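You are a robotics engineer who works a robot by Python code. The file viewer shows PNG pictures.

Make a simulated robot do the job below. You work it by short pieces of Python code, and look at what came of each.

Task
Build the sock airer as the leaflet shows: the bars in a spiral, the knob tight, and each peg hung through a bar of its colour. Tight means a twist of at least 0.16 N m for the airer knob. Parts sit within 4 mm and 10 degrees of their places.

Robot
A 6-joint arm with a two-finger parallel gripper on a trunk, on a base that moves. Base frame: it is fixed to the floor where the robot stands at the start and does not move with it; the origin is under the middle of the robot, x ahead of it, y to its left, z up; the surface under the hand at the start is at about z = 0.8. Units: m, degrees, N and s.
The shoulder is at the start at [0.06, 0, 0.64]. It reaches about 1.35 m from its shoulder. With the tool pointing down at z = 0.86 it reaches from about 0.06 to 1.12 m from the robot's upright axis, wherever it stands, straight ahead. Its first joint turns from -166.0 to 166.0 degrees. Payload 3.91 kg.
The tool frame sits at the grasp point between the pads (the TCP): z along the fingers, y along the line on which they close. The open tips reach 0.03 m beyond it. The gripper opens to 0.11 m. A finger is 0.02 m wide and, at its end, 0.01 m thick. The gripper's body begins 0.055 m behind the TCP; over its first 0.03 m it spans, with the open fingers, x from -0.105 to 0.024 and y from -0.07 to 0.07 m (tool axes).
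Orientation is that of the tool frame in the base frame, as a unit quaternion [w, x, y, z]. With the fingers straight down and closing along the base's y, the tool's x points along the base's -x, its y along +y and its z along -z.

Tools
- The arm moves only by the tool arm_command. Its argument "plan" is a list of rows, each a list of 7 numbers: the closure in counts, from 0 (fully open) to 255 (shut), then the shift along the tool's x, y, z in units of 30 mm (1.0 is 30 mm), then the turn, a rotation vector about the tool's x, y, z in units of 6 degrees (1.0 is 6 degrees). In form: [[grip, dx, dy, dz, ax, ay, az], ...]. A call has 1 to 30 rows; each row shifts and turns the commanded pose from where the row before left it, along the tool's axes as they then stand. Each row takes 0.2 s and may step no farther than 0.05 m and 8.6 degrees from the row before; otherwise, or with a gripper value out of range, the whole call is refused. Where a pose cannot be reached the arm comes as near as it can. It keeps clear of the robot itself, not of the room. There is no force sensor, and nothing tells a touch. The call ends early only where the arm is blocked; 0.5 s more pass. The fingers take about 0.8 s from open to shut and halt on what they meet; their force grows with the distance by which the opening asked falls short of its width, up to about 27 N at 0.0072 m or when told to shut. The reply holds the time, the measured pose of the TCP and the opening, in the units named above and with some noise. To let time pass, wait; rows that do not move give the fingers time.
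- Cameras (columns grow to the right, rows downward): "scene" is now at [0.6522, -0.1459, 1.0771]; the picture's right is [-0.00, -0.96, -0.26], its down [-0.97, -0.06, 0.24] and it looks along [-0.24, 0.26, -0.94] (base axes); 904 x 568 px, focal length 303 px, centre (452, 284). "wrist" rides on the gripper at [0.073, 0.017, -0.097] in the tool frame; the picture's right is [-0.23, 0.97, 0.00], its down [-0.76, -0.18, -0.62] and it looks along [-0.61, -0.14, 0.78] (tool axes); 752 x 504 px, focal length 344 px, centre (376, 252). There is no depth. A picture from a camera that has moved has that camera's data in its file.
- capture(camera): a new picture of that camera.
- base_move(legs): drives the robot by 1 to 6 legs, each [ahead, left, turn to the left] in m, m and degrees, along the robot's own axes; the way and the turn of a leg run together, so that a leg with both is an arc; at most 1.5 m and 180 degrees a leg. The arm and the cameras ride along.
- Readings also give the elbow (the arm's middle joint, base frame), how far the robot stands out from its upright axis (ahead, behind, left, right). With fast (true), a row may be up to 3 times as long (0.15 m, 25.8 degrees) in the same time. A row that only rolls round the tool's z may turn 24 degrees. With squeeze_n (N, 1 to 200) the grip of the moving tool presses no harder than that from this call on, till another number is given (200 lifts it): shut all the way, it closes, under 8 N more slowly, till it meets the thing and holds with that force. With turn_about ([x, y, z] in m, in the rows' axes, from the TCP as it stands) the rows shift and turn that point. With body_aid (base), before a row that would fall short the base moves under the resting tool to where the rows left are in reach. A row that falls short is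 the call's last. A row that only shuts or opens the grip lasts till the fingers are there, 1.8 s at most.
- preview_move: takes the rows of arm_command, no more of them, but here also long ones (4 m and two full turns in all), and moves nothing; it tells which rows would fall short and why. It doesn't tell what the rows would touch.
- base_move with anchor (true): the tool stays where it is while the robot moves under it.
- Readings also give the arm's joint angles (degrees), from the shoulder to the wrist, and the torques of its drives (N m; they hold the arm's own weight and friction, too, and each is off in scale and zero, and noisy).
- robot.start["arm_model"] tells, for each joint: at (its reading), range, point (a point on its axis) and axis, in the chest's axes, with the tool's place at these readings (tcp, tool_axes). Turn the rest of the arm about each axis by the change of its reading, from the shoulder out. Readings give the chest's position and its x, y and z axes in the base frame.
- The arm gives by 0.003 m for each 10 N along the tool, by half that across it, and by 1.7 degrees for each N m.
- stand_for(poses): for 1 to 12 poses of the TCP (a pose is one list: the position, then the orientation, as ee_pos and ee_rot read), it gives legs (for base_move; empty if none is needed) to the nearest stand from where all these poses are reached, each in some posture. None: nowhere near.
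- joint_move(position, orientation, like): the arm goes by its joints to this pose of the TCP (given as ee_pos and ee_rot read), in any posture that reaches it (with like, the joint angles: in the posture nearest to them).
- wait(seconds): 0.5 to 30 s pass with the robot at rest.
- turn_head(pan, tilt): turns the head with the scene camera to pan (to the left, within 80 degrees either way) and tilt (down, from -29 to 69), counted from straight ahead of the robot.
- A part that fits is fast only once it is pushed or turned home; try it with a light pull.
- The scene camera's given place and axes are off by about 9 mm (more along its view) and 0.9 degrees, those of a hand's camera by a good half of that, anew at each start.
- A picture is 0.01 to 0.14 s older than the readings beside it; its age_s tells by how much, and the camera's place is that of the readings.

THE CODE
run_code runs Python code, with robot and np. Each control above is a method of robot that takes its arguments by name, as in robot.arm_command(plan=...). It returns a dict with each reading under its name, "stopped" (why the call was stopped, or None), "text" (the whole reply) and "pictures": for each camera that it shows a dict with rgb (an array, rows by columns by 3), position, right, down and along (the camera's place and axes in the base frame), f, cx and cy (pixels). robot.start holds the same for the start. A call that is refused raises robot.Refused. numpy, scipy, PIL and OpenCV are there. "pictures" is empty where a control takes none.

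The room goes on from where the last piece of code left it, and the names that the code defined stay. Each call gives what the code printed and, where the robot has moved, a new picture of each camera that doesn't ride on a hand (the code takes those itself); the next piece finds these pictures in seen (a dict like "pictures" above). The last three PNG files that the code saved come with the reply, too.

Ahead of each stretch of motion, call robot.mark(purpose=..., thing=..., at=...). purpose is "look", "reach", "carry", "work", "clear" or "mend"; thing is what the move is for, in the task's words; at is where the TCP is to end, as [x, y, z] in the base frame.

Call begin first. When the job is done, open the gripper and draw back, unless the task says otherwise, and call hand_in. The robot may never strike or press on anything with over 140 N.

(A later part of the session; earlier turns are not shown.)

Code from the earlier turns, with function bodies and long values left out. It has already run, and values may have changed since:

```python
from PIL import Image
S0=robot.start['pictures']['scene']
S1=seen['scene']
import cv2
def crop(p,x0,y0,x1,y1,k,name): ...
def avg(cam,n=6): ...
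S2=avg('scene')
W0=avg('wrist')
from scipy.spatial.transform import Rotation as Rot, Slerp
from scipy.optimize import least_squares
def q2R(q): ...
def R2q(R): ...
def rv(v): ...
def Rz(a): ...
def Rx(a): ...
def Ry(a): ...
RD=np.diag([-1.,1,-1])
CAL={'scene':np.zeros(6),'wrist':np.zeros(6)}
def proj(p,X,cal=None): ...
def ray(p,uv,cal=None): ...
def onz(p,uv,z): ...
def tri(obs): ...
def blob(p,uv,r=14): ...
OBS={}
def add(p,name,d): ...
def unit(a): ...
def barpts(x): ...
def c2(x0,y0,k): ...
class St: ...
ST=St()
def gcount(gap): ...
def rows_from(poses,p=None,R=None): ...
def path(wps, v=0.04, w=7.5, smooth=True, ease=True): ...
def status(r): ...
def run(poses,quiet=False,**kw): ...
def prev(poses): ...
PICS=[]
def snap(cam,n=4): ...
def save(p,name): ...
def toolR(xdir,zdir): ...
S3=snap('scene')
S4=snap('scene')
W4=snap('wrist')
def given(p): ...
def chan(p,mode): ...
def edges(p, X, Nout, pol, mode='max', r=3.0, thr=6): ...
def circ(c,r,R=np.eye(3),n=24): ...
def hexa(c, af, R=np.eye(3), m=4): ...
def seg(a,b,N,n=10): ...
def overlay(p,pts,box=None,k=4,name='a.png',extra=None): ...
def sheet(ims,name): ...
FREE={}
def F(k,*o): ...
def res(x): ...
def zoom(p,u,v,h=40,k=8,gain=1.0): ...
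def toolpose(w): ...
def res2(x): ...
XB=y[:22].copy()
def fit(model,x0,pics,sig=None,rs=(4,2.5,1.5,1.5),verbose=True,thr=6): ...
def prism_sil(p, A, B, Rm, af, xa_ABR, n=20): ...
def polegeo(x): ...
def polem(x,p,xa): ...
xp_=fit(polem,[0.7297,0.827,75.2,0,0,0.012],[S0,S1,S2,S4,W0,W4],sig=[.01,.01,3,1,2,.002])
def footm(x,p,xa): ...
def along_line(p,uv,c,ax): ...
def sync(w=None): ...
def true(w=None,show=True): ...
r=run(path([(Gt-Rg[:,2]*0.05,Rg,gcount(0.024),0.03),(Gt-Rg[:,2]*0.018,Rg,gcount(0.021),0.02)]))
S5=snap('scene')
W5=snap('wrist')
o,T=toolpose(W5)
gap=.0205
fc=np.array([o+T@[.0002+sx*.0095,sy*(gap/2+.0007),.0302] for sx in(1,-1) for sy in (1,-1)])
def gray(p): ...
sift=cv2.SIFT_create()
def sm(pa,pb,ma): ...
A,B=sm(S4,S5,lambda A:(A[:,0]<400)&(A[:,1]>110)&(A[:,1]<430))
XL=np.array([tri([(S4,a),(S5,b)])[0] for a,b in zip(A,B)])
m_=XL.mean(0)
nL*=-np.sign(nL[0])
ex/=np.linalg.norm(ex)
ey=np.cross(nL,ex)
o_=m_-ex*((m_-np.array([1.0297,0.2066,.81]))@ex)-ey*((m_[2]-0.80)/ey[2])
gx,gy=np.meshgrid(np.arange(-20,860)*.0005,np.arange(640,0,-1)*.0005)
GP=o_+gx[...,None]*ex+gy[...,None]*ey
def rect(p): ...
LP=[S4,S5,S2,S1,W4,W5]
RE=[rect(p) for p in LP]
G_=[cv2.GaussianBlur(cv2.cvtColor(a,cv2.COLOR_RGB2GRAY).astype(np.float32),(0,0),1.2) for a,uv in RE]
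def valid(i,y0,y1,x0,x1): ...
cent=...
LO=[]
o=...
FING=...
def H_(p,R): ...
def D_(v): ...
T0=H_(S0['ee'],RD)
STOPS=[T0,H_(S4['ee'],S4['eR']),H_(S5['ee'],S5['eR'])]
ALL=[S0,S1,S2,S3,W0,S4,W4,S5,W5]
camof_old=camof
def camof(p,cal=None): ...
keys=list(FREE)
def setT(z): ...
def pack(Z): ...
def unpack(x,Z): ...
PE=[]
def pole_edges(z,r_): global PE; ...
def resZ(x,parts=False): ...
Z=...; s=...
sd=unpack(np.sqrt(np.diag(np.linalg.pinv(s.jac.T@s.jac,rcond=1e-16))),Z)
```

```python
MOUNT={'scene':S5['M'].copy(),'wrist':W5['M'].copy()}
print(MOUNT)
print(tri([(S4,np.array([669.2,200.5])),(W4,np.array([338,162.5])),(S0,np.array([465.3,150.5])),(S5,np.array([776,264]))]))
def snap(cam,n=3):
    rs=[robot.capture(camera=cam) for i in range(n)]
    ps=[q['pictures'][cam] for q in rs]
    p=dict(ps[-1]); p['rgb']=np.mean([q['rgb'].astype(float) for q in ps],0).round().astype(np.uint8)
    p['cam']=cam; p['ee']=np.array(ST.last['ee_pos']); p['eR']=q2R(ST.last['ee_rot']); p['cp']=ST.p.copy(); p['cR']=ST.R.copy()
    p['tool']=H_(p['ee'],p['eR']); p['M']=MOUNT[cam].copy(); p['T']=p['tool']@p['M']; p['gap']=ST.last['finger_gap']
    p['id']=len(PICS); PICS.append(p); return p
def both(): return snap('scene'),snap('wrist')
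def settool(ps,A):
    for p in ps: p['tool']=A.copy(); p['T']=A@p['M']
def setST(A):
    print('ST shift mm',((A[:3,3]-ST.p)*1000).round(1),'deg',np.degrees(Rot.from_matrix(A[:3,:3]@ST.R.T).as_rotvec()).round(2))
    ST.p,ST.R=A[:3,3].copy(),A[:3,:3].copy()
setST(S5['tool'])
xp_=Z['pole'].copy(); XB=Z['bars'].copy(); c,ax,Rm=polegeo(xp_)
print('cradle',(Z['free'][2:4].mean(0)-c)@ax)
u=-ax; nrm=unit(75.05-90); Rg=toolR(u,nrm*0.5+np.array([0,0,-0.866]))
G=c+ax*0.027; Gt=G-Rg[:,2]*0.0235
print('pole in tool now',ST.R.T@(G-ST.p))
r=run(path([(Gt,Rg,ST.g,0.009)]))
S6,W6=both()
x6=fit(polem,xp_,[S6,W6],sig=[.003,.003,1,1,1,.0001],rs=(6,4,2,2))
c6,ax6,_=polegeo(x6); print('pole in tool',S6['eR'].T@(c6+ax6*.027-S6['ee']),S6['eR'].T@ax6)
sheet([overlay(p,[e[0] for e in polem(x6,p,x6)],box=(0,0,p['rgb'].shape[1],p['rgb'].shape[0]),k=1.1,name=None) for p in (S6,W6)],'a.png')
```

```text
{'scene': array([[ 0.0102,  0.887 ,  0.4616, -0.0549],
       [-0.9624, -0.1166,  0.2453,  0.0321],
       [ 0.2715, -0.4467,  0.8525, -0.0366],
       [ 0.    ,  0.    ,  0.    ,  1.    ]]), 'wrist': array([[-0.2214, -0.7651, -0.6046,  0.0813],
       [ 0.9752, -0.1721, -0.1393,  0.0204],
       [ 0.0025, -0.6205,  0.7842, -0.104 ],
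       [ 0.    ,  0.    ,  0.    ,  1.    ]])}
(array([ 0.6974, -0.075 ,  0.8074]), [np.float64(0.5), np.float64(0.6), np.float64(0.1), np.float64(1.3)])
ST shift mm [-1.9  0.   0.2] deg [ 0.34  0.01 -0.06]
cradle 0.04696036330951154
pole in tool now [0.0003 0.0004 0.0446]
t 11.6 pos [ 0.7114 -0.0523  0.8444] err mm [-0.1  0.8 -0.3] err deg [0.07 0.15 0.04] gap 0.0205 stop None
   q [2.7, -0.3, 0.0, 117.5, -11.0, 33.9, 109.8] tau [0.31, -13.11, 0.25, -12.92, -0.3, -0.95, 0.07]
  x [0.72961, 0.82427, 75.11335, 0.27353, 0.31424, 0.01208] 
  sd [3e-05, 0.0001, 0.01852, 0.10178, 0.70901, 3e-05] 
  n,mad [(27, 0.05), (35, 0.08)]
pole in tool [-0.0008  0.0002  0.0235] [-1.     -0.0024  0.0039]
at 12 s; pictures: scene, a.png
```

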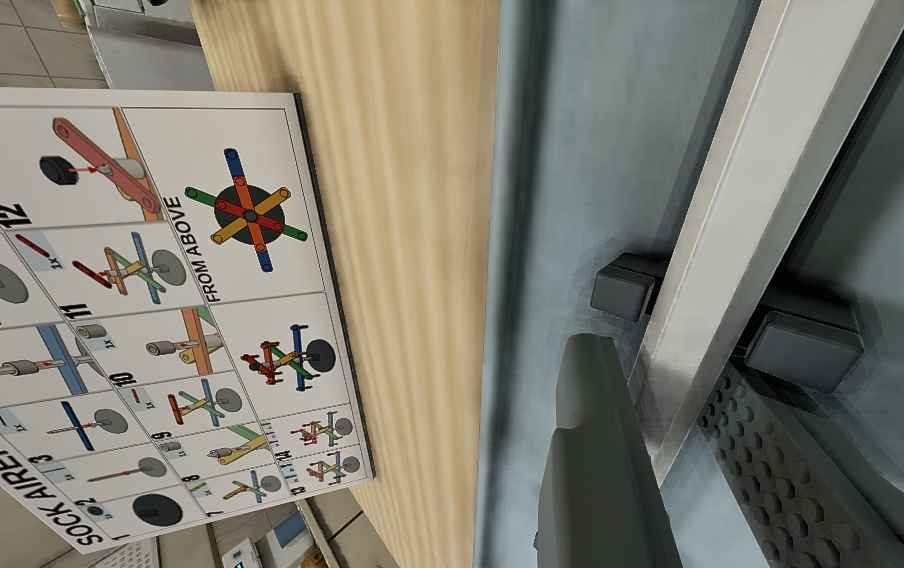

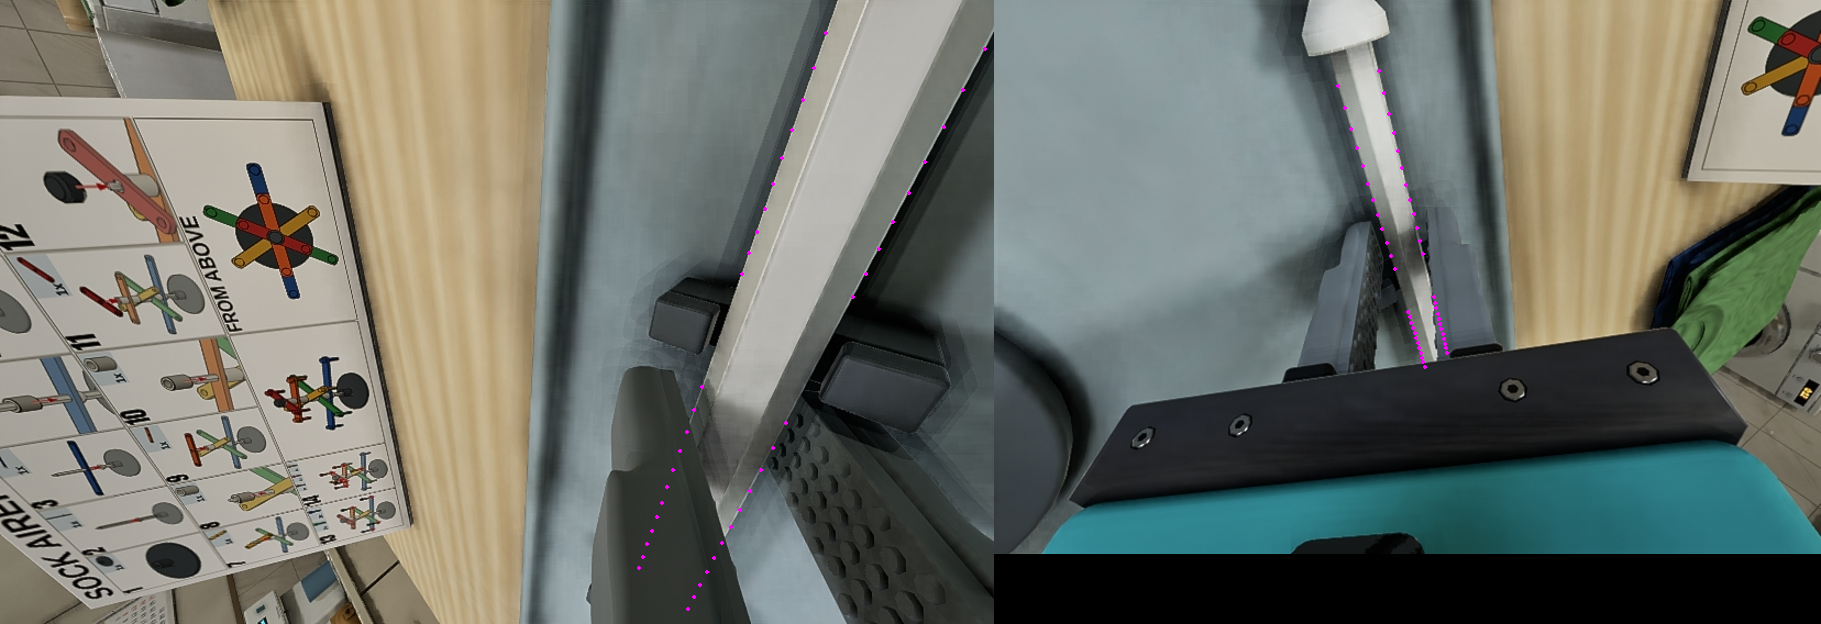

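```python
AM=robot.start['arm_model']; CH=H_(np.array(robot.start['chest position']),np.array(robot.start['chest axes']).T)
JI=[0,1,3,4,5,6]
def fk(q,pts=False):
    T=np.eye(4); P=[]
    for j in JI:
        a=np.array(AM['axis'][j]); p=np.array(AM['point'][j]); R=rv(a/np.linalg.norm(a)*(q[j]-AM['at'][j])); T=T@H_(p-R@p,R); P.append((CH@T@np.r_[p,1])[:3])
    A=CH@T@H_(np.array(AM['tcp']),Rot.from_matrix(np.array(AM['tool_axes']).T).as_matrix())
    return (A,P) if pts else A
def ik(p,R,q0):
    q=np.array(q0,float)
    def f(v):
        q[JI]=v; A=fk(q); return np.r_[(A[:3,3]-p)*5,Rot.from_matrix(A[:3,:3]@R.T).as_rotvec()]
    s=least_squares(f,q[JI].copy(),method='lm'); q[JI]=s.x; return q
def joints(ps,q0=None,every=3):
    q=np.array(q0 if q0 is not None else ST.last['joint angles'],float); Q=[q]
    for p,R,g in ps: q=ik(p,R,q); Q.append(q)
    Q=np.array(Q); print('min',Q.min(0).round(0),'max',Q.max(0).round(0),'end',Q[-1].round(0),'maxstep',np.abs(np.diff(Q,axis=0)).max(0).round(0)); return Q
print(fk(ST.last['joint angles'])[:3,3],ST.last['ee_pos'])
r=run([(ST.p,ST.R,255)])
S7,W7=both()
xf=fit(footm,[0.5383,0.0142,0.852,15,0.0126],[S0,S3,W0,W4],sig=[.005,.005,.005,3,.002]); FOOT=xf.copy()
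Ri=toolR([0,0,-1],unit(-75))
TIP=np.array([0.1405,0,0.0235])
above=np.r_[FOOT[:2],FOOT[2]+0.012]-Ri@TIP
sl=Slerp([0,1],Rot.from_matrix([ST.R,Ri]))
ps=path([(ST.p+[0,0,0.025],ST.R,255,0.015),(ST.p+[-0.02,0.005,0.08],sl(0.15).as_matrix(),255,0.03),(above+[0.02,-0.005,0.035],sl(0.9).as_matrix(),255,0.03),(above+[0,0,0.025],Ri,255,0.02),(above,Ri,255,0.015)],w=6.5)
print(len(ps),above); Q=joints(ps); print([round((p+R@TIP)[2],3) for p,R,g in ps]); prev(ps)
save(W7,'a.png')
```

```text
[ 0.7096 -0.0512  0.8462] [0.7114, -0.0523, 0.8444]
t 12.2 pos [ 0.7113 -0.0522  0.8444] err mm [-0.2  0.9 -0.3] err deg [0.16 0.22 0.06] gap 0.0111 stop None
   q [2.7, -0.3, 0.0, 117.5, -11.0, 33.9, 109.8] tau [-0.07, -13.06, -0.39, -12.27, -0.28, -0.79, 0.13]
  x [0.53861, 0.01486, 0.85096, 15.42214, 0.01246] 
  sd [8e-05, 0.00013, 0.00022, 1.25965, 0.00012] 
  n,mad [(24, 0.1), (24, 0.11), (15, 0.48), (4, 0.07)]
19 [0.5325 0.0376 1.0035]
min [-29.  -7.   0. 113. -83.  34. 109.] max [  3.  -0.   0. 126. -10. 103. 126.] end [-29.  -6.   0. 126. -83. 102. 120.] maxstep [3. 1. 0. 3. 8. 5. 4.]
[np.float64(0.831), np.float64(0.846), np.float64(0.857), np.float64(0.868), np.float64(0.87), np.float64(0.867), np.float64(0.865), np.float64(0.864), np.float64(0.864), np.float64(0.865), np.float64(0.868), np.float64(0.873), np.float64(0.879), np.float64(0.887), np.float64(0.896), np.float64(0.89), np.float64(0.879), np.float64(0.868), np.float64(0.863)]
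every row is in reach
at 12 s; pictures: scene, a.png
```

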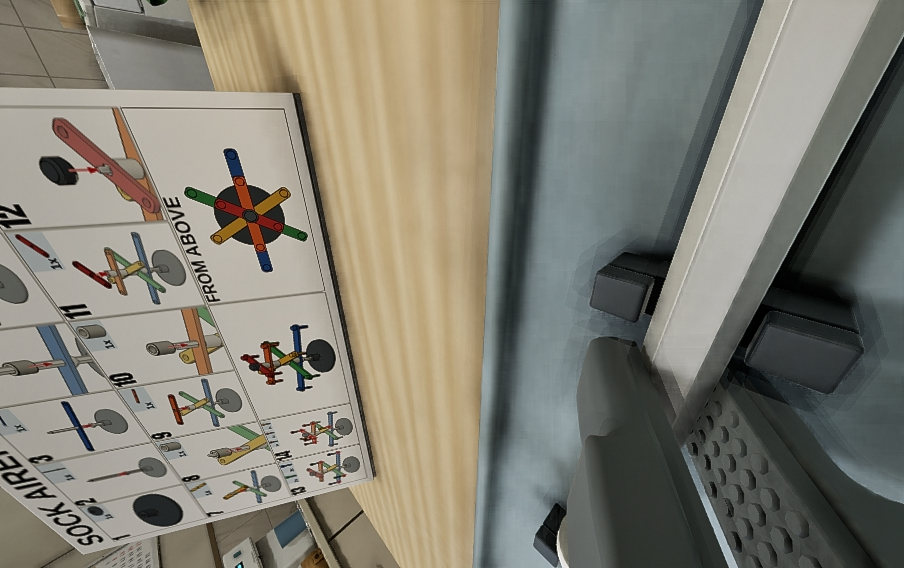

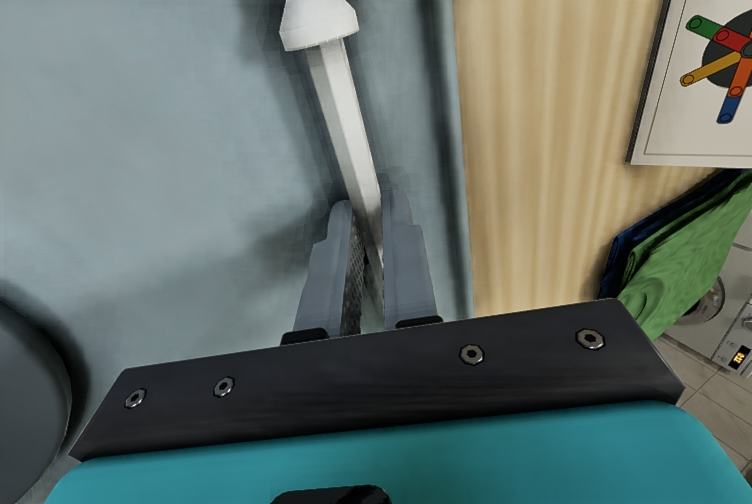

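```python
robot.mark(purpose='carry',thing='pole',at=list(above-[0,0,0.045]))
ps=path([(ST.p+[0,0,0.03],ST.R,255,0.015),(ST.p+[-0.02,0.005,0.095],sl(0.15).as_matrix(),255,0.03),(above+[0.025,-0.005,0.04],sl(0.88).as_matrix(),255,0.03),(above+[0,0,0.025],Ri,255,0.02),(above,Ri,255,0.015)],w=6.5)
r=run(ps)
S8,W8=both(); save(W8,'a.png')
```

```text
t 16.7 pos [0.5333 0.0403 1.0036] err mm [0.8 2.7 0.1] err deg [-0.37  0.18  0.05] gap 0.0111 stop None
   q [-29.6, -6.2, 0.0, 125.8, -82.9, 102.8, 120.3] tau [-0.86, -7.75, -0.48, -12.08, -1.7, 0.73, 0.17]
at 17 s; pictures: scene, a.png
```

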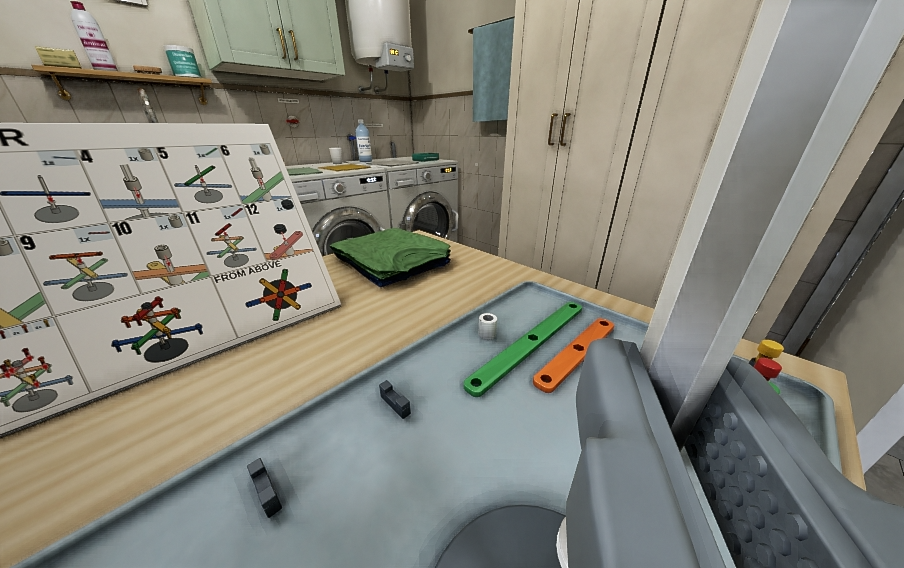

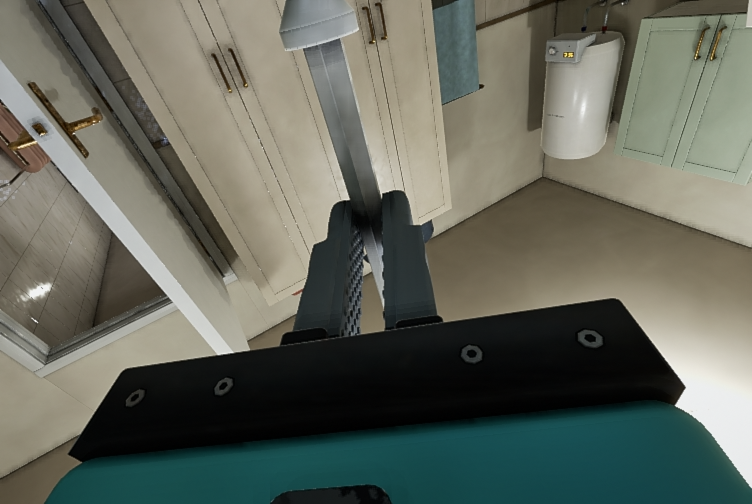

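```python
HEAD={'now':(15.3,28)}
def head(pan,tilt):
    a=robot.capture(camera='scene')['pictures']['scene']; aw=robot.capture(camera='wrist')['pictures']['wrist']
    r=robot.turn_head(pan=pan,tilt=tilt); ST.last=r; status(r); print(r['head pan, tilt'])
    b=robot.capture(camera='scene')['pictures']['scene']; bw=robot.capture(camera='wrist')['pictures']['wrist']
    print('wrist given change',bw['position']-aw['position'])
    d=D_(Z['cs']); rel=np.linalg.inv(H_(*given(a)))@H_(*given(b))
    MOUNT['scene']=MOUNT['scene']@np.linalg.inv(d)@rel@d; print(MOUNT['scene'])
M28=MOUNT['scene'].copy()
robot.mark(purpose='look',thing='socket of the foot',at=list(ST.p))
head(-3.5,42)
S9,W9=both()
```

```text
t 17.8 pos [0.5333 0.0402 1.0034] err mm [ 0.8  2.6 -0.1] err deg [-0.31  0.13  0.11] gap 0.0111 stop None
   q [-29.6, -6.2, 0.0, 125.8, -82.9, 102.7, 120.3] tau [-0.17, -7.57, 0.0, -12.37, -1.68, 0.85, 0.14]
[12.0, 30.5]
wrist given change [ 0.0001  0.     -0.0002]
[[ 0.0106  0.8662  0.4996 -0.0505]
 [-0.9764 -0.0987  0.1919  0.0263]
 [ 0.2156 -0.4899  0.8447 -0.0363]
 [ 0.      0.      0.      1.    ]]
at 18 s; pictures: scene
```

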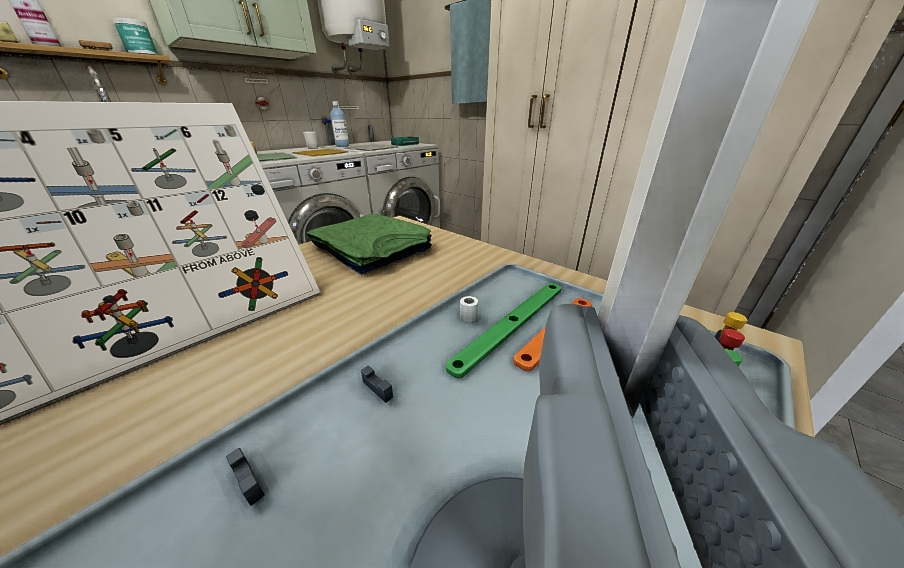

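```python
print(ST.last['text'])
crop(S9,380,420,780,568,4,'a.png'); crop(S9,200,270,620,520,4,'b.png')
```

```text
time_s: 17.8
ee_pos: [0.5333, 0.0402, 1.0034]
ee_rot: [0.562, 0.428, 0.561, -0.432]
finger_gap: 0.0111
joint angles: [-29.6, -6.2, 0.0, 125.8, -82.9, 102.7, 120.3]
joint torques: [-0.17, -7.57, 0.0, -12.37, -1.68, 0.85, 0.14]
elbow: [0.0446, -0.0082, 1.2363]
robot x, y, heading: [0.0012, 0.0036, -0.1]
stands out: [0.573, 0.305, 0.305, 0.305]
chest position: [0.0607, 0.0009, 0.6383]
chest axes: [[1.0, 0.0, -0.0022], [0.0, 1.0, -0.0006], [0.0022, 0.0006, 1.0]]
head pan, tilt: [12.0, 30.5]
cut short: leg 1
at 18 s; pictures: a.png, b.png
```

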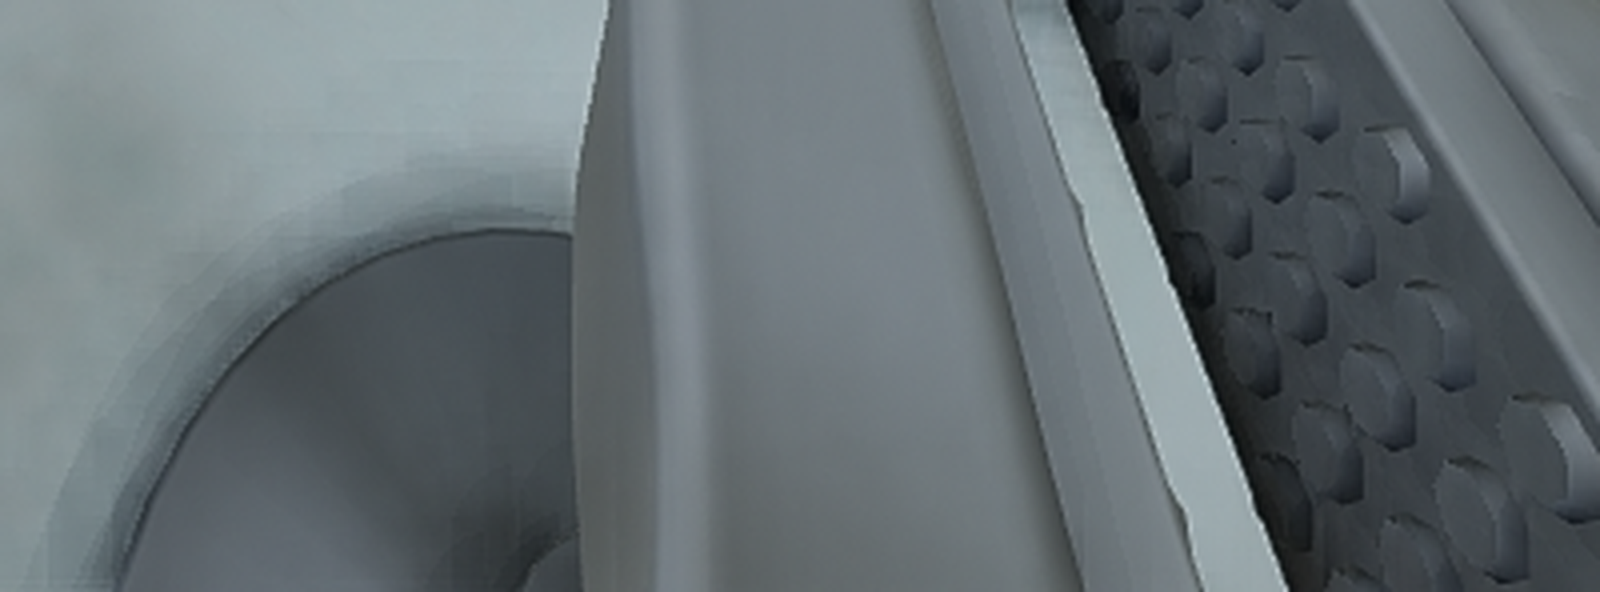

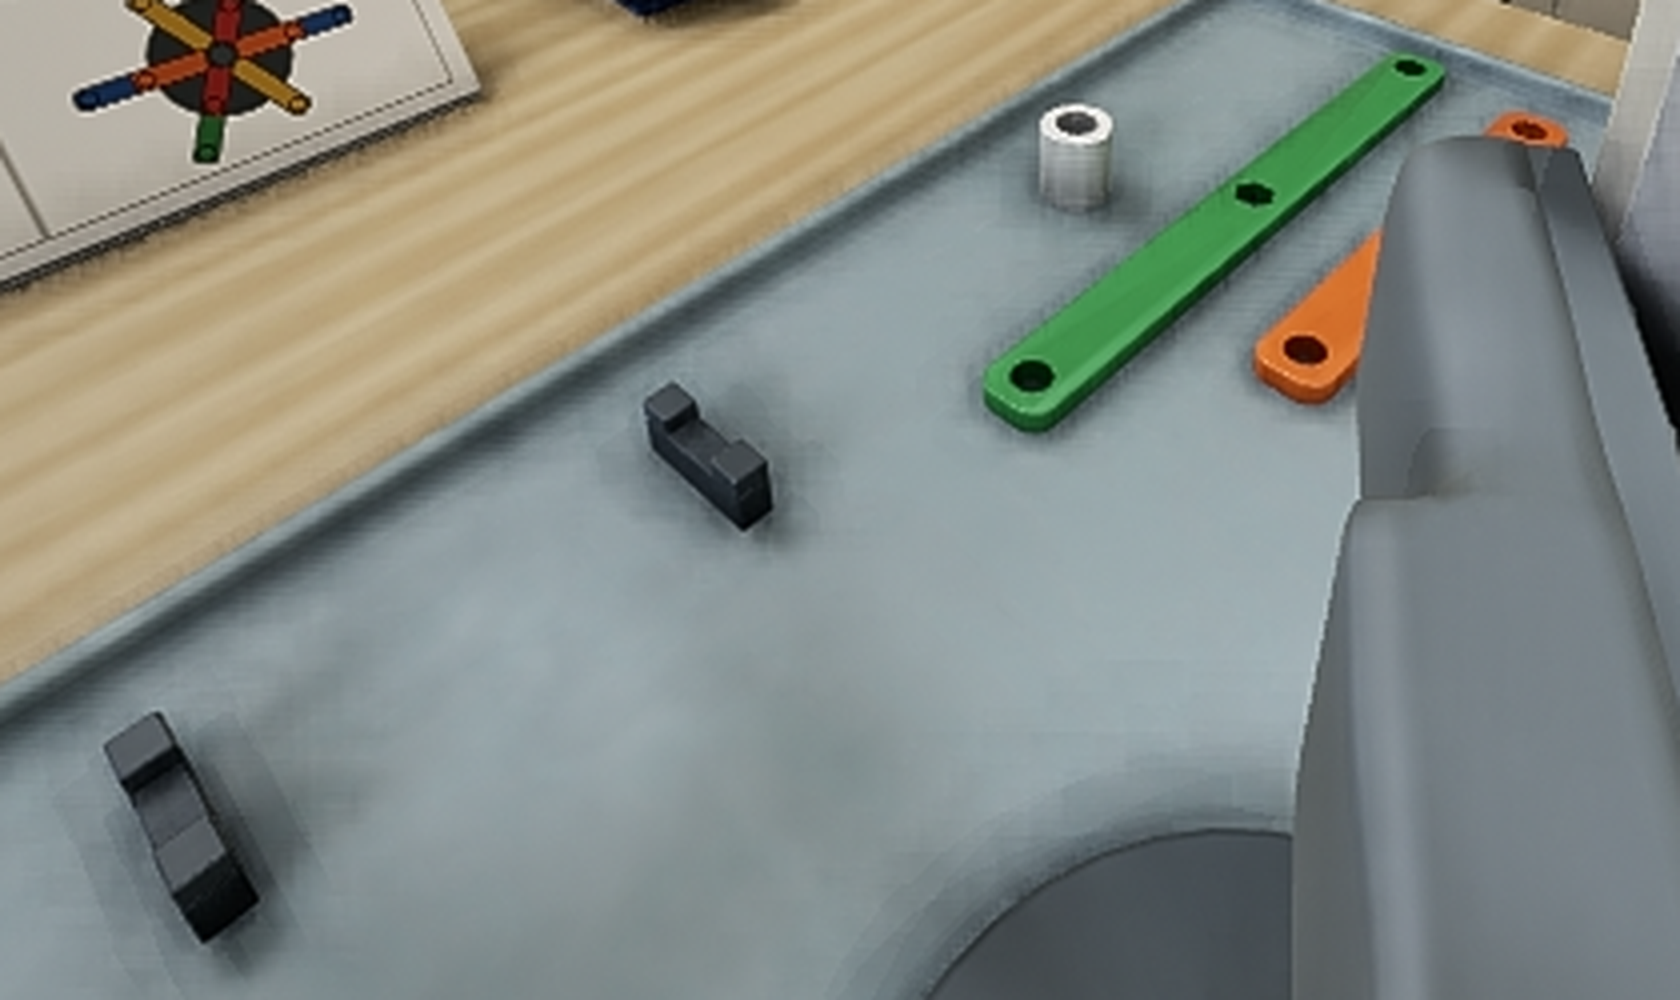

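```python
STOPS.append(H_(S8['ee'],S8['eR']))
S8['stop']=W8['stop']=S9['stop']=3; S8['Mn']=S3['Mn']; W8['Mn']=W0['Mn']; S9['Mn']=S3['Mn']@np.linalg.inv(H_(*given(S8)))@H_(*given(S9))
ALL+=[S8,W8,S9]; Z['st']=np.vstack([Z['st'],np.zeros(6)])
P=barpts(Z['bars'])
for p,nm in ((S8,'S8'),(S9,'S9')):
    add(p,nm,{k:proj(p,P[k]) for k in ('gL','gC','gR','oL')})
    print([proj(p,P[k]).round(1) for k in ('gL','gC','gR','oL')])
b=c2(200,270,4)
F('cr_far',(S9,b(671,402))); F('cr_near',(S9,b(739,461))); F('sp0',(S9,b(1076,123)))
F('c1far',(S9,b(141,745)),(S0,c2(270,50,5)(326,116)),(S1,c2(290,280,5)(334,115))); F('c1near',(S9,b(192,858)),(S0,c2(270,50,5)(302,304)),(S4,c2(540,10,3)(168,1128)),(S1,c2(290,280,5)(284,250)))
keys=list(FREE); Z['free']=np.array([tri(FREE[k])[0] for k in keys])
# leaflet ties
l=Z['leaf']; XL=o_+l[:,:1]*ex+l[:,1:]*ey+nL*(Z['lp'][0]+Z['lp'][1]*l[:,:1]+Z['lp'][2]*l[:,1:])
def patch(p,X,h):
    a,b_=np.meshgrid(np.arange(-h-4,h+5)*.0005,-np.arange(-h-4,h+5)*.0005)
    uv=proj(p,X+a[...,None]*ex+b_[...,None]*ey).astype(np.float32); H,W=p['rgb'].shape[:2]
    if uv.min()<1 or uv[...,0].max()>W-1 or uv[...,1].max()>H-1: return None
    return cv2.GaussianBlur(cv2.remap(chan(p,'mean'),uv[...,0]-.5,uv[...,1]-.5,cv2.INTER_CUBIC),(0,0),1.2)[4:-4,4:-4]
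def leaf_tie(p):
    n=0
    for X,(l_,o) in zip(XL,LO):
        t=patch(S4,X,18); im=patch(p,X,27)
        if im is None or t is None: continue
        m=cv2.matchTemplate(im,t,cv2.TM_CCOEFF_NORMED); yy,xx=np.unravel_index(m.argmax(),m.shape); s_=9
        if m.max()<.88 or not(0<yy<2*s_ and 0<xx<2*s_): continue
        f=lambda a,b,c_:0.5*(a-c_)/(a-2*b+c_)
        o.append((p,proj(p,X+ex*(xx-s_+f(*m[yy,xx-1:xx+2]))*.0005-ey*(yy-s_+f(*m[yy-1:yy+2,xx]))*.0005))); n+=1
    print('ties',n)
leaf_tie(S8); leaf_tie(S9)
def rimm(x,p,xa):
    X,T,N=circ([x[0],x[1],x[5]],x[6],n=72); X0,_,_=circ([xa[0],xa[1],xa[5]],xa[6],n=72); v=X0-camof(p)[0]; v/=np.linalg.norm(v,axis=1,keepdims=True)
    k=(v*N).sum(1)>0.08; out=[(X[k],T[k],N[k],1,'max')]
    if p['id'] in (S0['id'],S3['id'],W0['id'],W4['id']): out.append((*hexa(x[:3],x[4],Rz(x[3])),1,'max'))
    return out
print(np.linalg.norm(onz(S0,[322,300],0.819)[:2]-FOOT[:2]),np.linalg.norm(onz(W4,[180,210],0.819)[:2]-FOOT[:2]),np.linalg.norm(onz(S9,[505,477],0.819)[:2]-FOOT[:2]))
xr=fit(rimm,np.r_[FOOT,0.819,0.07],[S0,S3,W0,W4],sig=[.003,.003,.003,3,.001,.01,.01],rs=(8,4,2,2))
sheet([overlay(p,[e[0] for e in rimm(xr,p,xr)],name=None).resize((600,600)) for p in (S0,W4,S9)],'a.png')
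```

```text
S8 gL [476.2 382.5] 76
S8 gC [533.  337.5] 50
S8 gR [573.1 306. ] 27
S8 oL [546.2 378.7] 71
[array([477.3, 381.2]), array([534.1, 336.6]), array([574.1, 305.3]), array([547.3, 377.5])]
S9 gL [458.  364.1] 72
S9 gC [513.6 318.6] 44
S9 gR [552.6 287. ] 24
S9 oL [526.4 357.6] 64
[array([459.5, 362.5]), array([515.1, 317.4]), array([554. , 285.9]), array([527.7, 356.1])]
ties 23
ties 21
0.06732369393468517 0.06999421263456318 0.06845183847600878
  x [0.53888, 0.0138, 0.85257, 14.3806, 0.01194, 0.81653, 0.06988] 
  sd [6e-05, 6e-05, 0.00014, 1.62771, 0.00012, 0.00023, 0.00013] 
  n,mad [(65, 0.11), (65, 0.14), (37, 0.29), (33, 0.41)]
at 18 s; pictures: a.png
```

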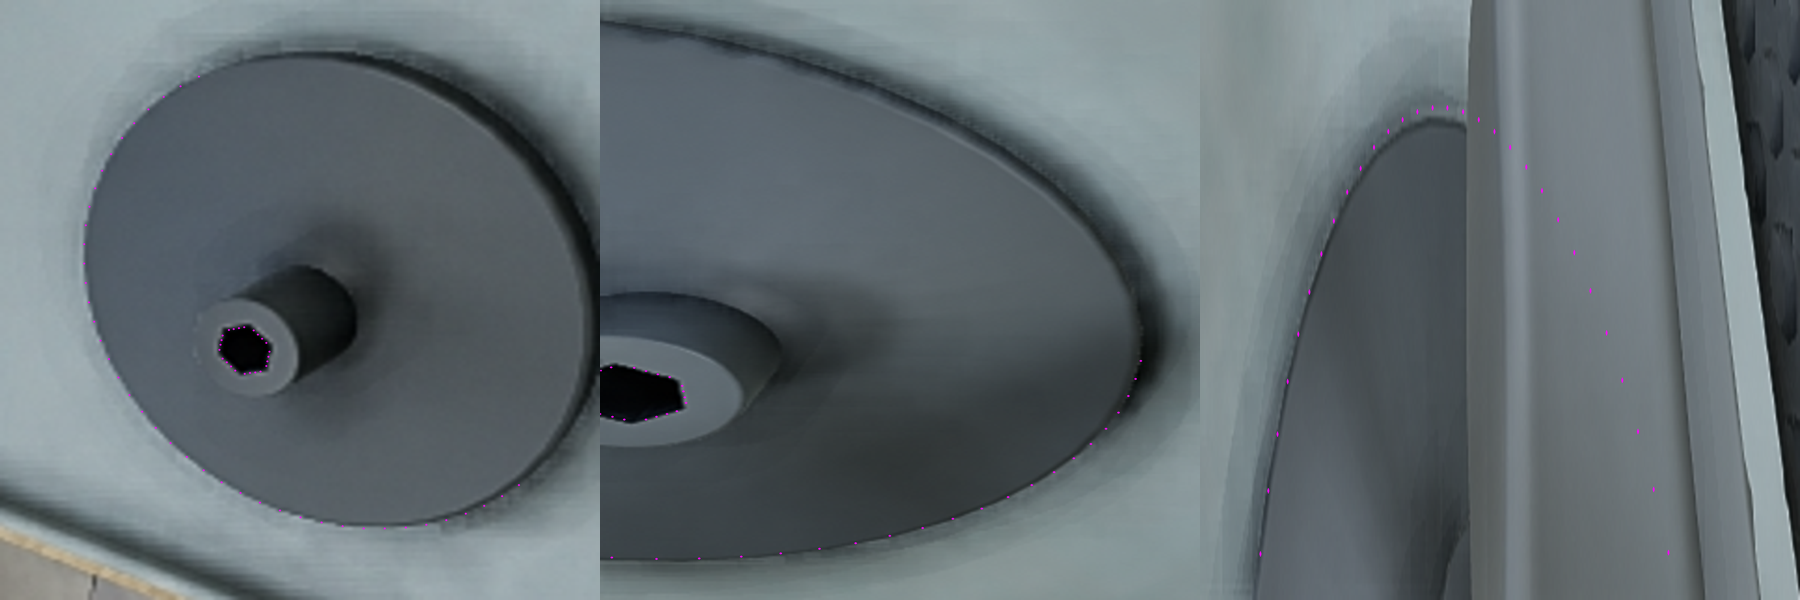

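```python
Z['foot']=xr.copy()
sock=FREE.pop('sock'); keys=list(FREE); Z['free']=np.array([tri(FREE[k])[0] for k in keys])
FE=[]
def foot_edges(z,r_):
    global FE; FE=[]
    for p in (S0,S1,S3,W0,W4,S8,S9):
        Mp=[]
        for X,T,N,pol,mode in rimm(z['foot'],p,z['foot']):
            m,n,ok,g=edges(p,(X,T),N,pol,mode,r_,10)
            if p is S9: ok&=m[:,0]<520
            if p is S8: ok&=m[:,0]<558
            Mp.append((m,n,ok,g))
        FE.append((p,Mp,z['foot'].copy(),p['T'].copy()))
def rimm2(x,p,xa,Ta):
    X,T,N=circ([x[0],x[1],x[5]],x[6],n=72); X0,_,_=circ([xa[0],xa[1],xa[5]],xa[6],n=72); v=X0-Ta[:3,3]; v/=np.linalg.norm(v,axis=1,keepdims=True)
    k=(v*N).sum(1)>0.08; return [X[k],hexa(x[:3],x[4],Rz(x[3]))[0]]
def resZ2(x,parts=False):
    R=resZ(x,True); z=unpack(x,Z)
    R['foot']=np.concatenate([np.zeros(0)]+[(((proj(p,X)-m)*n).sum(1))[ok]/0.5 for p,Mp,xa,Ta in FE for X,(m,n,ok,g) in zip(rimm2(z['foot'],p,xa,Ta),Mp)])
    R['fp']=(z['foot']-xr)/[.01,.01,.01,5,.002,.01,.01]
    return R if parts else np.concatenate(list(R.values()))
for it,r_ in enumerate((None,4,2)):
    if r_: pole_edges(Z,2); foot_edges(Z,r_)
    s=least_squares(resZ2,pack(Z),loss='soft_l1',x_scale='jac',max_nfev=15); Z=unpack(s.x,Z); setT(Z)
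    print({k:np.sqrt(np.mean(v**2)).round(2).item() for k,v in resZ2(s.x,True).items() if len(v)})
sd=unpack(np.sqrt(np.diag(np.linalg.pinv(s.jac.T@s.jac,rcond=1e-16))),Z)
for k in ('st','ds','dw','cs','cw','bars','free','fing','gap','pole','foot'): print(k,Z[k],'\n   sd',sd[k].ravel()[:6])
print(resZ2(s.x,True)['fing'].round(1)); print(resZ2(s.x,True)['bars'].round(1))
MOUNT={'scene':S9['M'].copy(),'wrist':W8['M'].copy()}; M28=S8['M'].copy(); FOOT=Z['foot'].copy(); XB=Z['bars'].copy()
def inhand(x,p,xa):
    A=p['tool']; out=[]
    def geo(x):
        ax=A[:3,:3]@(rv([0,x[2],x[3]])@[1,0,0]); c=A[:3,3]+A[:3,:3]@[0,x[0],x[1]]; y=A[:3,1]-ax*(A[:3,1]@ax); y/=np.linalg.norm(y)
        return c,ax,np.array([y,np.cross(ax,y),ax]).T@Rz(x[4])
    c,ax,Rm=geo(x); c0,ax0,R0=geo(xa)
    s0,s1=(-0.075,-0.016) if p['cam']=='scene' else (0.018,0.062)
    for e in prism_sil(p,c+ax*s0,c+ax*s1,Rm,x[5],(c0+ax0*s0,c0+ax0*s1,R0),24): out.append((*e,0,'mean'))
    return out
for p in (S7,W7): p['M']=(M28 if p is S7 else MOUNT['wrist']); p['T']=p['tool']@p['M']
xh7=fit(inhand,[0,.0235,0,0,0,.012],[S7,W7],sig=[.002,.002,1,1,1,.0002],rs=(6,4,2,2),thr=3)
xh=fit(inhand,xh7,[S8,S9,W8],sig=[.002,.002,1,1,1,.0002],rs=(6,4,2,2),thr=3)
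sheet([overlay(p,[e[0] for e in inhand(xh,p,xh)],box=b_,k=k_,name=None) for p,b_,k_ in ((S9,(560,0,880,330),2.5),(W8,(270,0,430,220),4))],'a.png')
A=S9['tool']; print('socket in tool',A[:3,:3].T@(FOOT[:3]-A[:3,3]),'down in tool',A[:3,:3].T@[0,0,-1])
print('tip in tool',np.array([0,xh[0],xh[1]])+rv([0,xh[2],xh[3]])@[0.1405,0,0])
```

```text
{'bars': 1.07, 'free': 0.75, 'leaf': 0.36, 'fing': 1.01, 'pole': 0.29, 'prior': 0.66, 'fp': 0.0}
{'bars': 1.03, 'free': 0.79, 'leaf': 0.46, 'fing': 0.88, 'pole': 0.29, 'prior': 0.63, 'foot': 0.63, 'fp': 0.08}
{'bars': 1.03, 'free': 0.8, 'leaf': 0.45, 'fing': 0.89, 'pole': 0.31, 'prior': 0.63, 'foot': 0.47, 'fp': 0.08}
st [[-0.0008  0.0001 -0.0002 -0.0344 -0.0089 -0.0367]
 [ 0.0006 -0.0002  0.0012  0.0669  0.0609  0.0321]
 [-0.0001 -0.0004 -0.0006 -0.0928 -0.0251 -0.0278]
 [-0.0003 -0.0006  0.0005  0.1378 -0.0359  0.0836]] 
   sd [0.0008 0.0007 0.0007 0.0905 0.0814 0.0748]
ds [ 0.0015  0.0002 -0.0012 -0.05   -0.0538  0.0426] 
   sd [0.0005 0.001  0.0009 0.0779 0.1379 0.0941]
dw [ 0.001   0.0003  0.0001  0.0243  0.0039 -0.0532] 
   sd [0.0021 0.0015 0.0017 0.1812 0.1787 0.1889]
cs [-0.0058  0.0053 -0.0004  0.573  -0.628   0.3204] 
   sd [0.0011 0.0003 0.0004 0.1374 0.029  0.013 ]
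cw [ 0.0003 -0.004  -0.011   0.0716  0.0486 -0.1837] 
   sd [0.0016 0.002  0.002  0.1898 0.1897 0.201 ]
bars [ 0.8137  0.826   0.6281 -0.2464 75.0466  0.1123  0.5727 -0.2552 74.2891  0.0762  0.6671  0.2976 75.1348  0.131   0.7714  0.2726 75.0328  0.0946  0.5935
  0.3183 75.0259  0.0584] 
   sd [0.0009 0.001  0.0007 0.0009 0.111  0.0005]
free [[ 0.6865 -0.2303  0.8344]
 [ 0.7038 -0.0714  0.8229]
 [ 0.7322 -0.0787  0.823 ]
 [ 0.7018 -0.135   0.8245]
 [ 0.7632  0.0371  0.8231]
 [ 0.7349  0.0453  0.8222]] 
   sd [0.0008 0.001  0.0012 0.0008 0.0006 0.0011]
fing [0.0096 0.0302 0.001 ] 
   sd [0.0001 0.0005 0.0002]
gap [ 0.     -0.      0.0001] 
   sd [0.0003 0.0002 0.0003]
pole [ 0.73    0.8242 75.0387  0.0009 -0.0914  0.0121] 
   sd [0.0008 0.0009 0.1109 0.115  0.7276 0.0001]
foot [ 0.5391  0.0143  0.8521 14.805   0.0123  0.8162  0.0701] 
   sd [0.0008 0.0007 0.0008 1.5599 0.0001 0.001 ]
[ 0.9 -0.4  0.5 -0.3 -0.7 -0.5  0.6 -0.4 -0.2  0.1 -1.1 -0.  -2.8  1.1 -2.4 -0.2 -0.2  0.2  0.7 -0.1  0.1  0.3 -0.2 -0.2 -1.2  1.8 -0.5 -0.2  0.3  0.  -0.4
 -0.2]
[-0.7 -0.5  0.8 -0.3  1.7  0.1 -3.3  0.1 -1.1  0.7  0.2 -3.6 -0.2 -0.  -0.4  0.1 -1.  -0.1  1.1 -0.5 -2.5  0.5 -2.   0.6  0.1 -0.   0.2  0.2 -0.2 -0.  -1.
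  0.2 -0.5 -0.1 -0.8 -0.3 -0.7 -0.   0.5  0.4 -3.3  1.2 -1.2  0.5 -0.  -0.7 -0.8 -0.4 -0.5 -0.3 -2.7  1.5 -1.7  0.   0.3 -0.1 -2.   1.1 -0.8  0.1  0.1  0.5
  0.2 -0.4 -0.1 -0.1 -0.1  0.8 -0.3 -0.4  0.2 -0.6 -0.2  0.6  0.  -0.5 -0.1 -0.1 -4.   1.4  0.3  2.5  0.1  0.5 -0.3  0.2  0.3 -0.2  0.   0.2 -0.2 -0.8  0.3
 -1.  -0.1  0.8  0.  -0.3  0.6 -0.9 -0.5  4.1 -0.1 -0.2 -0.  -0.3 -0.1 -0.1  0.2  0.3  0.   0.2 -0.1 -0.5  0.1  0.   0.1  0.2 -0.1 -0.5 -0.   0.5]
  x [0.00012, 0.02329, 0.14479, 0.15073, 0.05502, 0.01205] 
  sd [6e-05, 0.00016, 0.135, 0.07354, 0.63245, 5e-05] 
  n,mad [(40, 0.07), (48, 0.09)]
  x [1e-05, 0.02359, 0.2465, 0.13387, 0.42737, 0.01215] 
  sd [4e-05, 0.00012, 0.11637, 0.05437, 0.69621, 4e-05] 
  n,mad [(40, 0.08), (37, 0.12), (27, 0.11)]
socket in tool [0.152  0.0001 0.0252] down in tool [ 1.      0.0033 -0.0061]
tip in tool [0.1405 0.0003 0.023 ]
at 18 s; pictures: a.png
```

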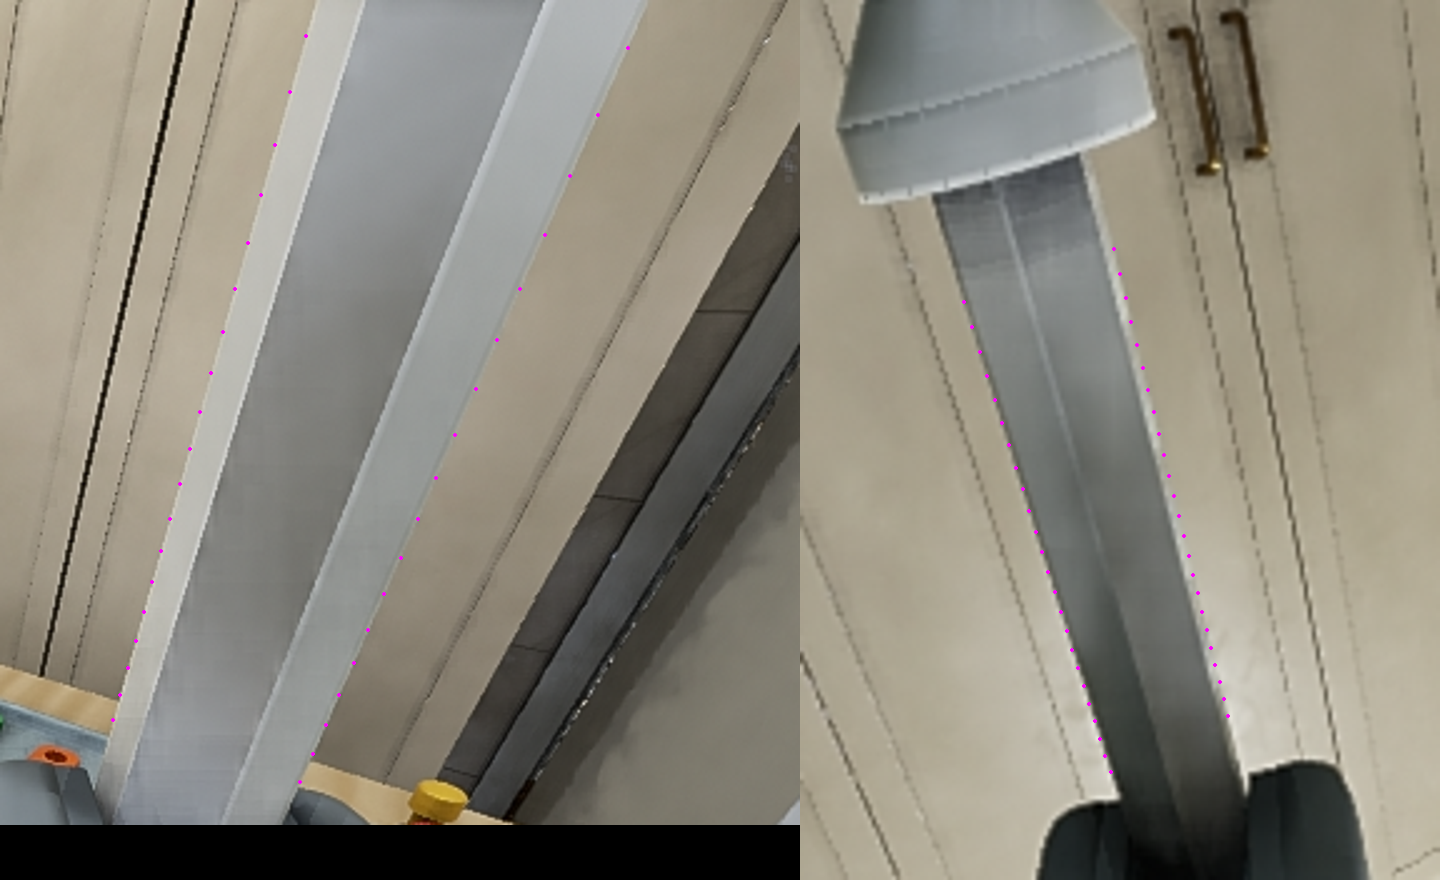

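```python
def jac(q):
    q=np.array(q,float); A=fk(q); J=[]
    for j in JI:
        q2=q.copy(); q2[j]+=0.01; B=fk(q2); J.append(np.r_[B[:3,3]-A[:3,3],Rot.from_matrix(B[:3,:3]@A[:3,:3].T).as_rotvec()]/np.radians(0.01))
    return np.array(J).T
def force(r,r0):
    d=(np.array(r['joint torques'])-np.array(r0['joint torques']))[JI]; J=jac(r['joint angles'])[:3]; w=1/np.array([1.2,1.5,1,.3,.3,.3])
    f=np.linalg.lstsq(J.T*w[:,None],d*w,rcond=None)[0]; print('   push N',f.round(1),'dtau',d.round(2)); return f
r0=ST.last
setST(S9['tool'])
tip=ST.p+ST.R@np.array([0.1415,0.0003,0.023]); d=FOOT[:3]-tip; print(d)
p0=ST.p+[d[0],d[1],0]
robot.mark(purpose='carry',thing='pole',at=list(p0+[0,0,d[2]-0.033]))
r=run([(p0+[0,0,-0.003],ST.R,255),(p0+[0,0,d[2]+0.003],ST.R,255),(p0+[0,0,d[2]],ST.R,255),(p0+[0,0,d[2]-0.002],ST.R,255),(p0+[0,0,d[2]-0.004],ST.R,255)])
force(r,r0)
S10,W10=both()
xh2=fit(inhand,xh,[S10,W10],sig=[.002,.002,1,1,1,.0002],rs=(6,4,2,2),thr=3)
```

```text
ST shift mm [0.3 2.1 0.4] deg [-0.38  0.09 -0.09]
[ 0.0003 -0.0023 -0.0104]
t 19.3 pos [0.5321 0.0371 0.9888] err mm [-1.  -0.3 -0.6] err deg [-0.02 -0.09 -0.03] gap 0.0111 stop None
   q [-29.3, -5.6, 0.0, 127.0, -82.7, 102.3, 122.1] tau [-0.58, -7.96, 0.08, -12.25, -1.43, 0.99, 0.03]
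   push N [-1.4  0.8 -0.4] dtau [-0.41 -0.39  0.12  0.25  0.14 -0.11]
  x [7e-05, 0.02342, -0.03756, 0.01631, 0.94373, 0.01209] 
  sd [8e-05, 0.00024, 0.25912, 0.11577, 1.1589, 9e-05] 
  n,mad [(37, 0.14), (28, 0.09)]
at 19 s; pictures: scene
```

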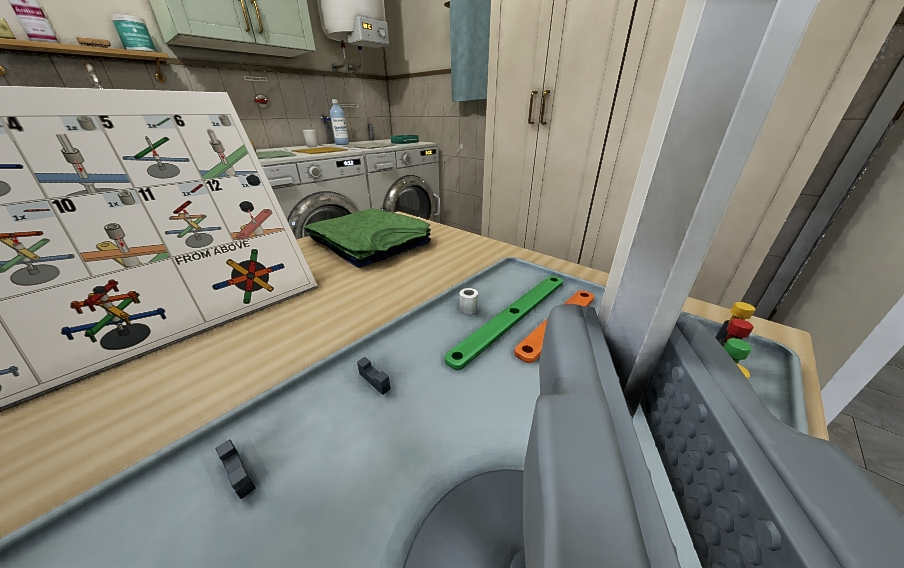

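```python
zin=ST.p[2]+0.004; r0=ST.last
robot.mark(purpose='work',thing='pole',at=[ST.p[0],ST.p[1],zin-0.035])
r=run(path([([ST.p[0],ST.p[1],zin-0.028],ST.R,255,0.006)])); f=force(r,r0)
for dep in (0.031,0.034,0.037,0.040):
    if f[2]<-10: break
    r=run([(np.array([ST.p[0],ST.p[1],zin-dep+0.0012]),ST.R,255),(np.array([ST.p[0],ST.p[1],zin-dep]),ST.R,255)]); print('depth',dep); f=force(r,r0)
S11,W11=both(); sheet([zoom(W10,325,45,h=50,k=6),zoom(W11,325,45,h=50,k=6)],'a.png')
```

```text
t 20.8 pos [0.5337 0.0379 0.9648] err mm [ 0.6  0.5 -0.6] err deg [0.01 0.09 0.04] gap 0.0111 stop None
   q [-29.3, -4.4, 0.0, 128.5, -82.1, 102.0, 124.8] tau [-0.44, -8.82, 0.26, -11.86, -1.63, 0.85, 0.2]
   push N [ 0.8 -0.7  0.2] dtau [ 0.14 -0.86  0.39 -0.2  -0.14  0.17]
t 21.5 pos [0.5321 0.0373 0.9632] err mm [-1.  -0.1  0.8] err deg [ 0.09 -0.07  0.09] gap 0.0111 stop None
   q [-29.3, -4.3, 0.0, 128.7, -82.1, 101.9, 125.2] tau [-2.23, -8.32, -0.26, -10.86, -0.92, 0.55, 0.02]
depth 0.031
   push N [-1.1  2.9 -2.9] dtau [-1.65 -0.36  1.39  0.51 -0.44 -0.01]
t 22.0 pos [0.5339 0.0369 0.9615] err mm [ 0.8 -0.5  2.1] err deg [ 0.14 -0.01  0.04] gap 0.0111 stop None
   q [-29.2, -4.2, 0.0, 128.7, -82.0, 101.8, 125.3] tau [-1.14, -5.17, 0.07, -8.94, 0.94, -0.44, 0.22]
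depth 0.034
   push N [ -1.2   1.3 -11.3] dtau [-0.56  2.79  3.31  2.37 -1.43  0.19]
at 22 s; pictures: scene, a.png
```

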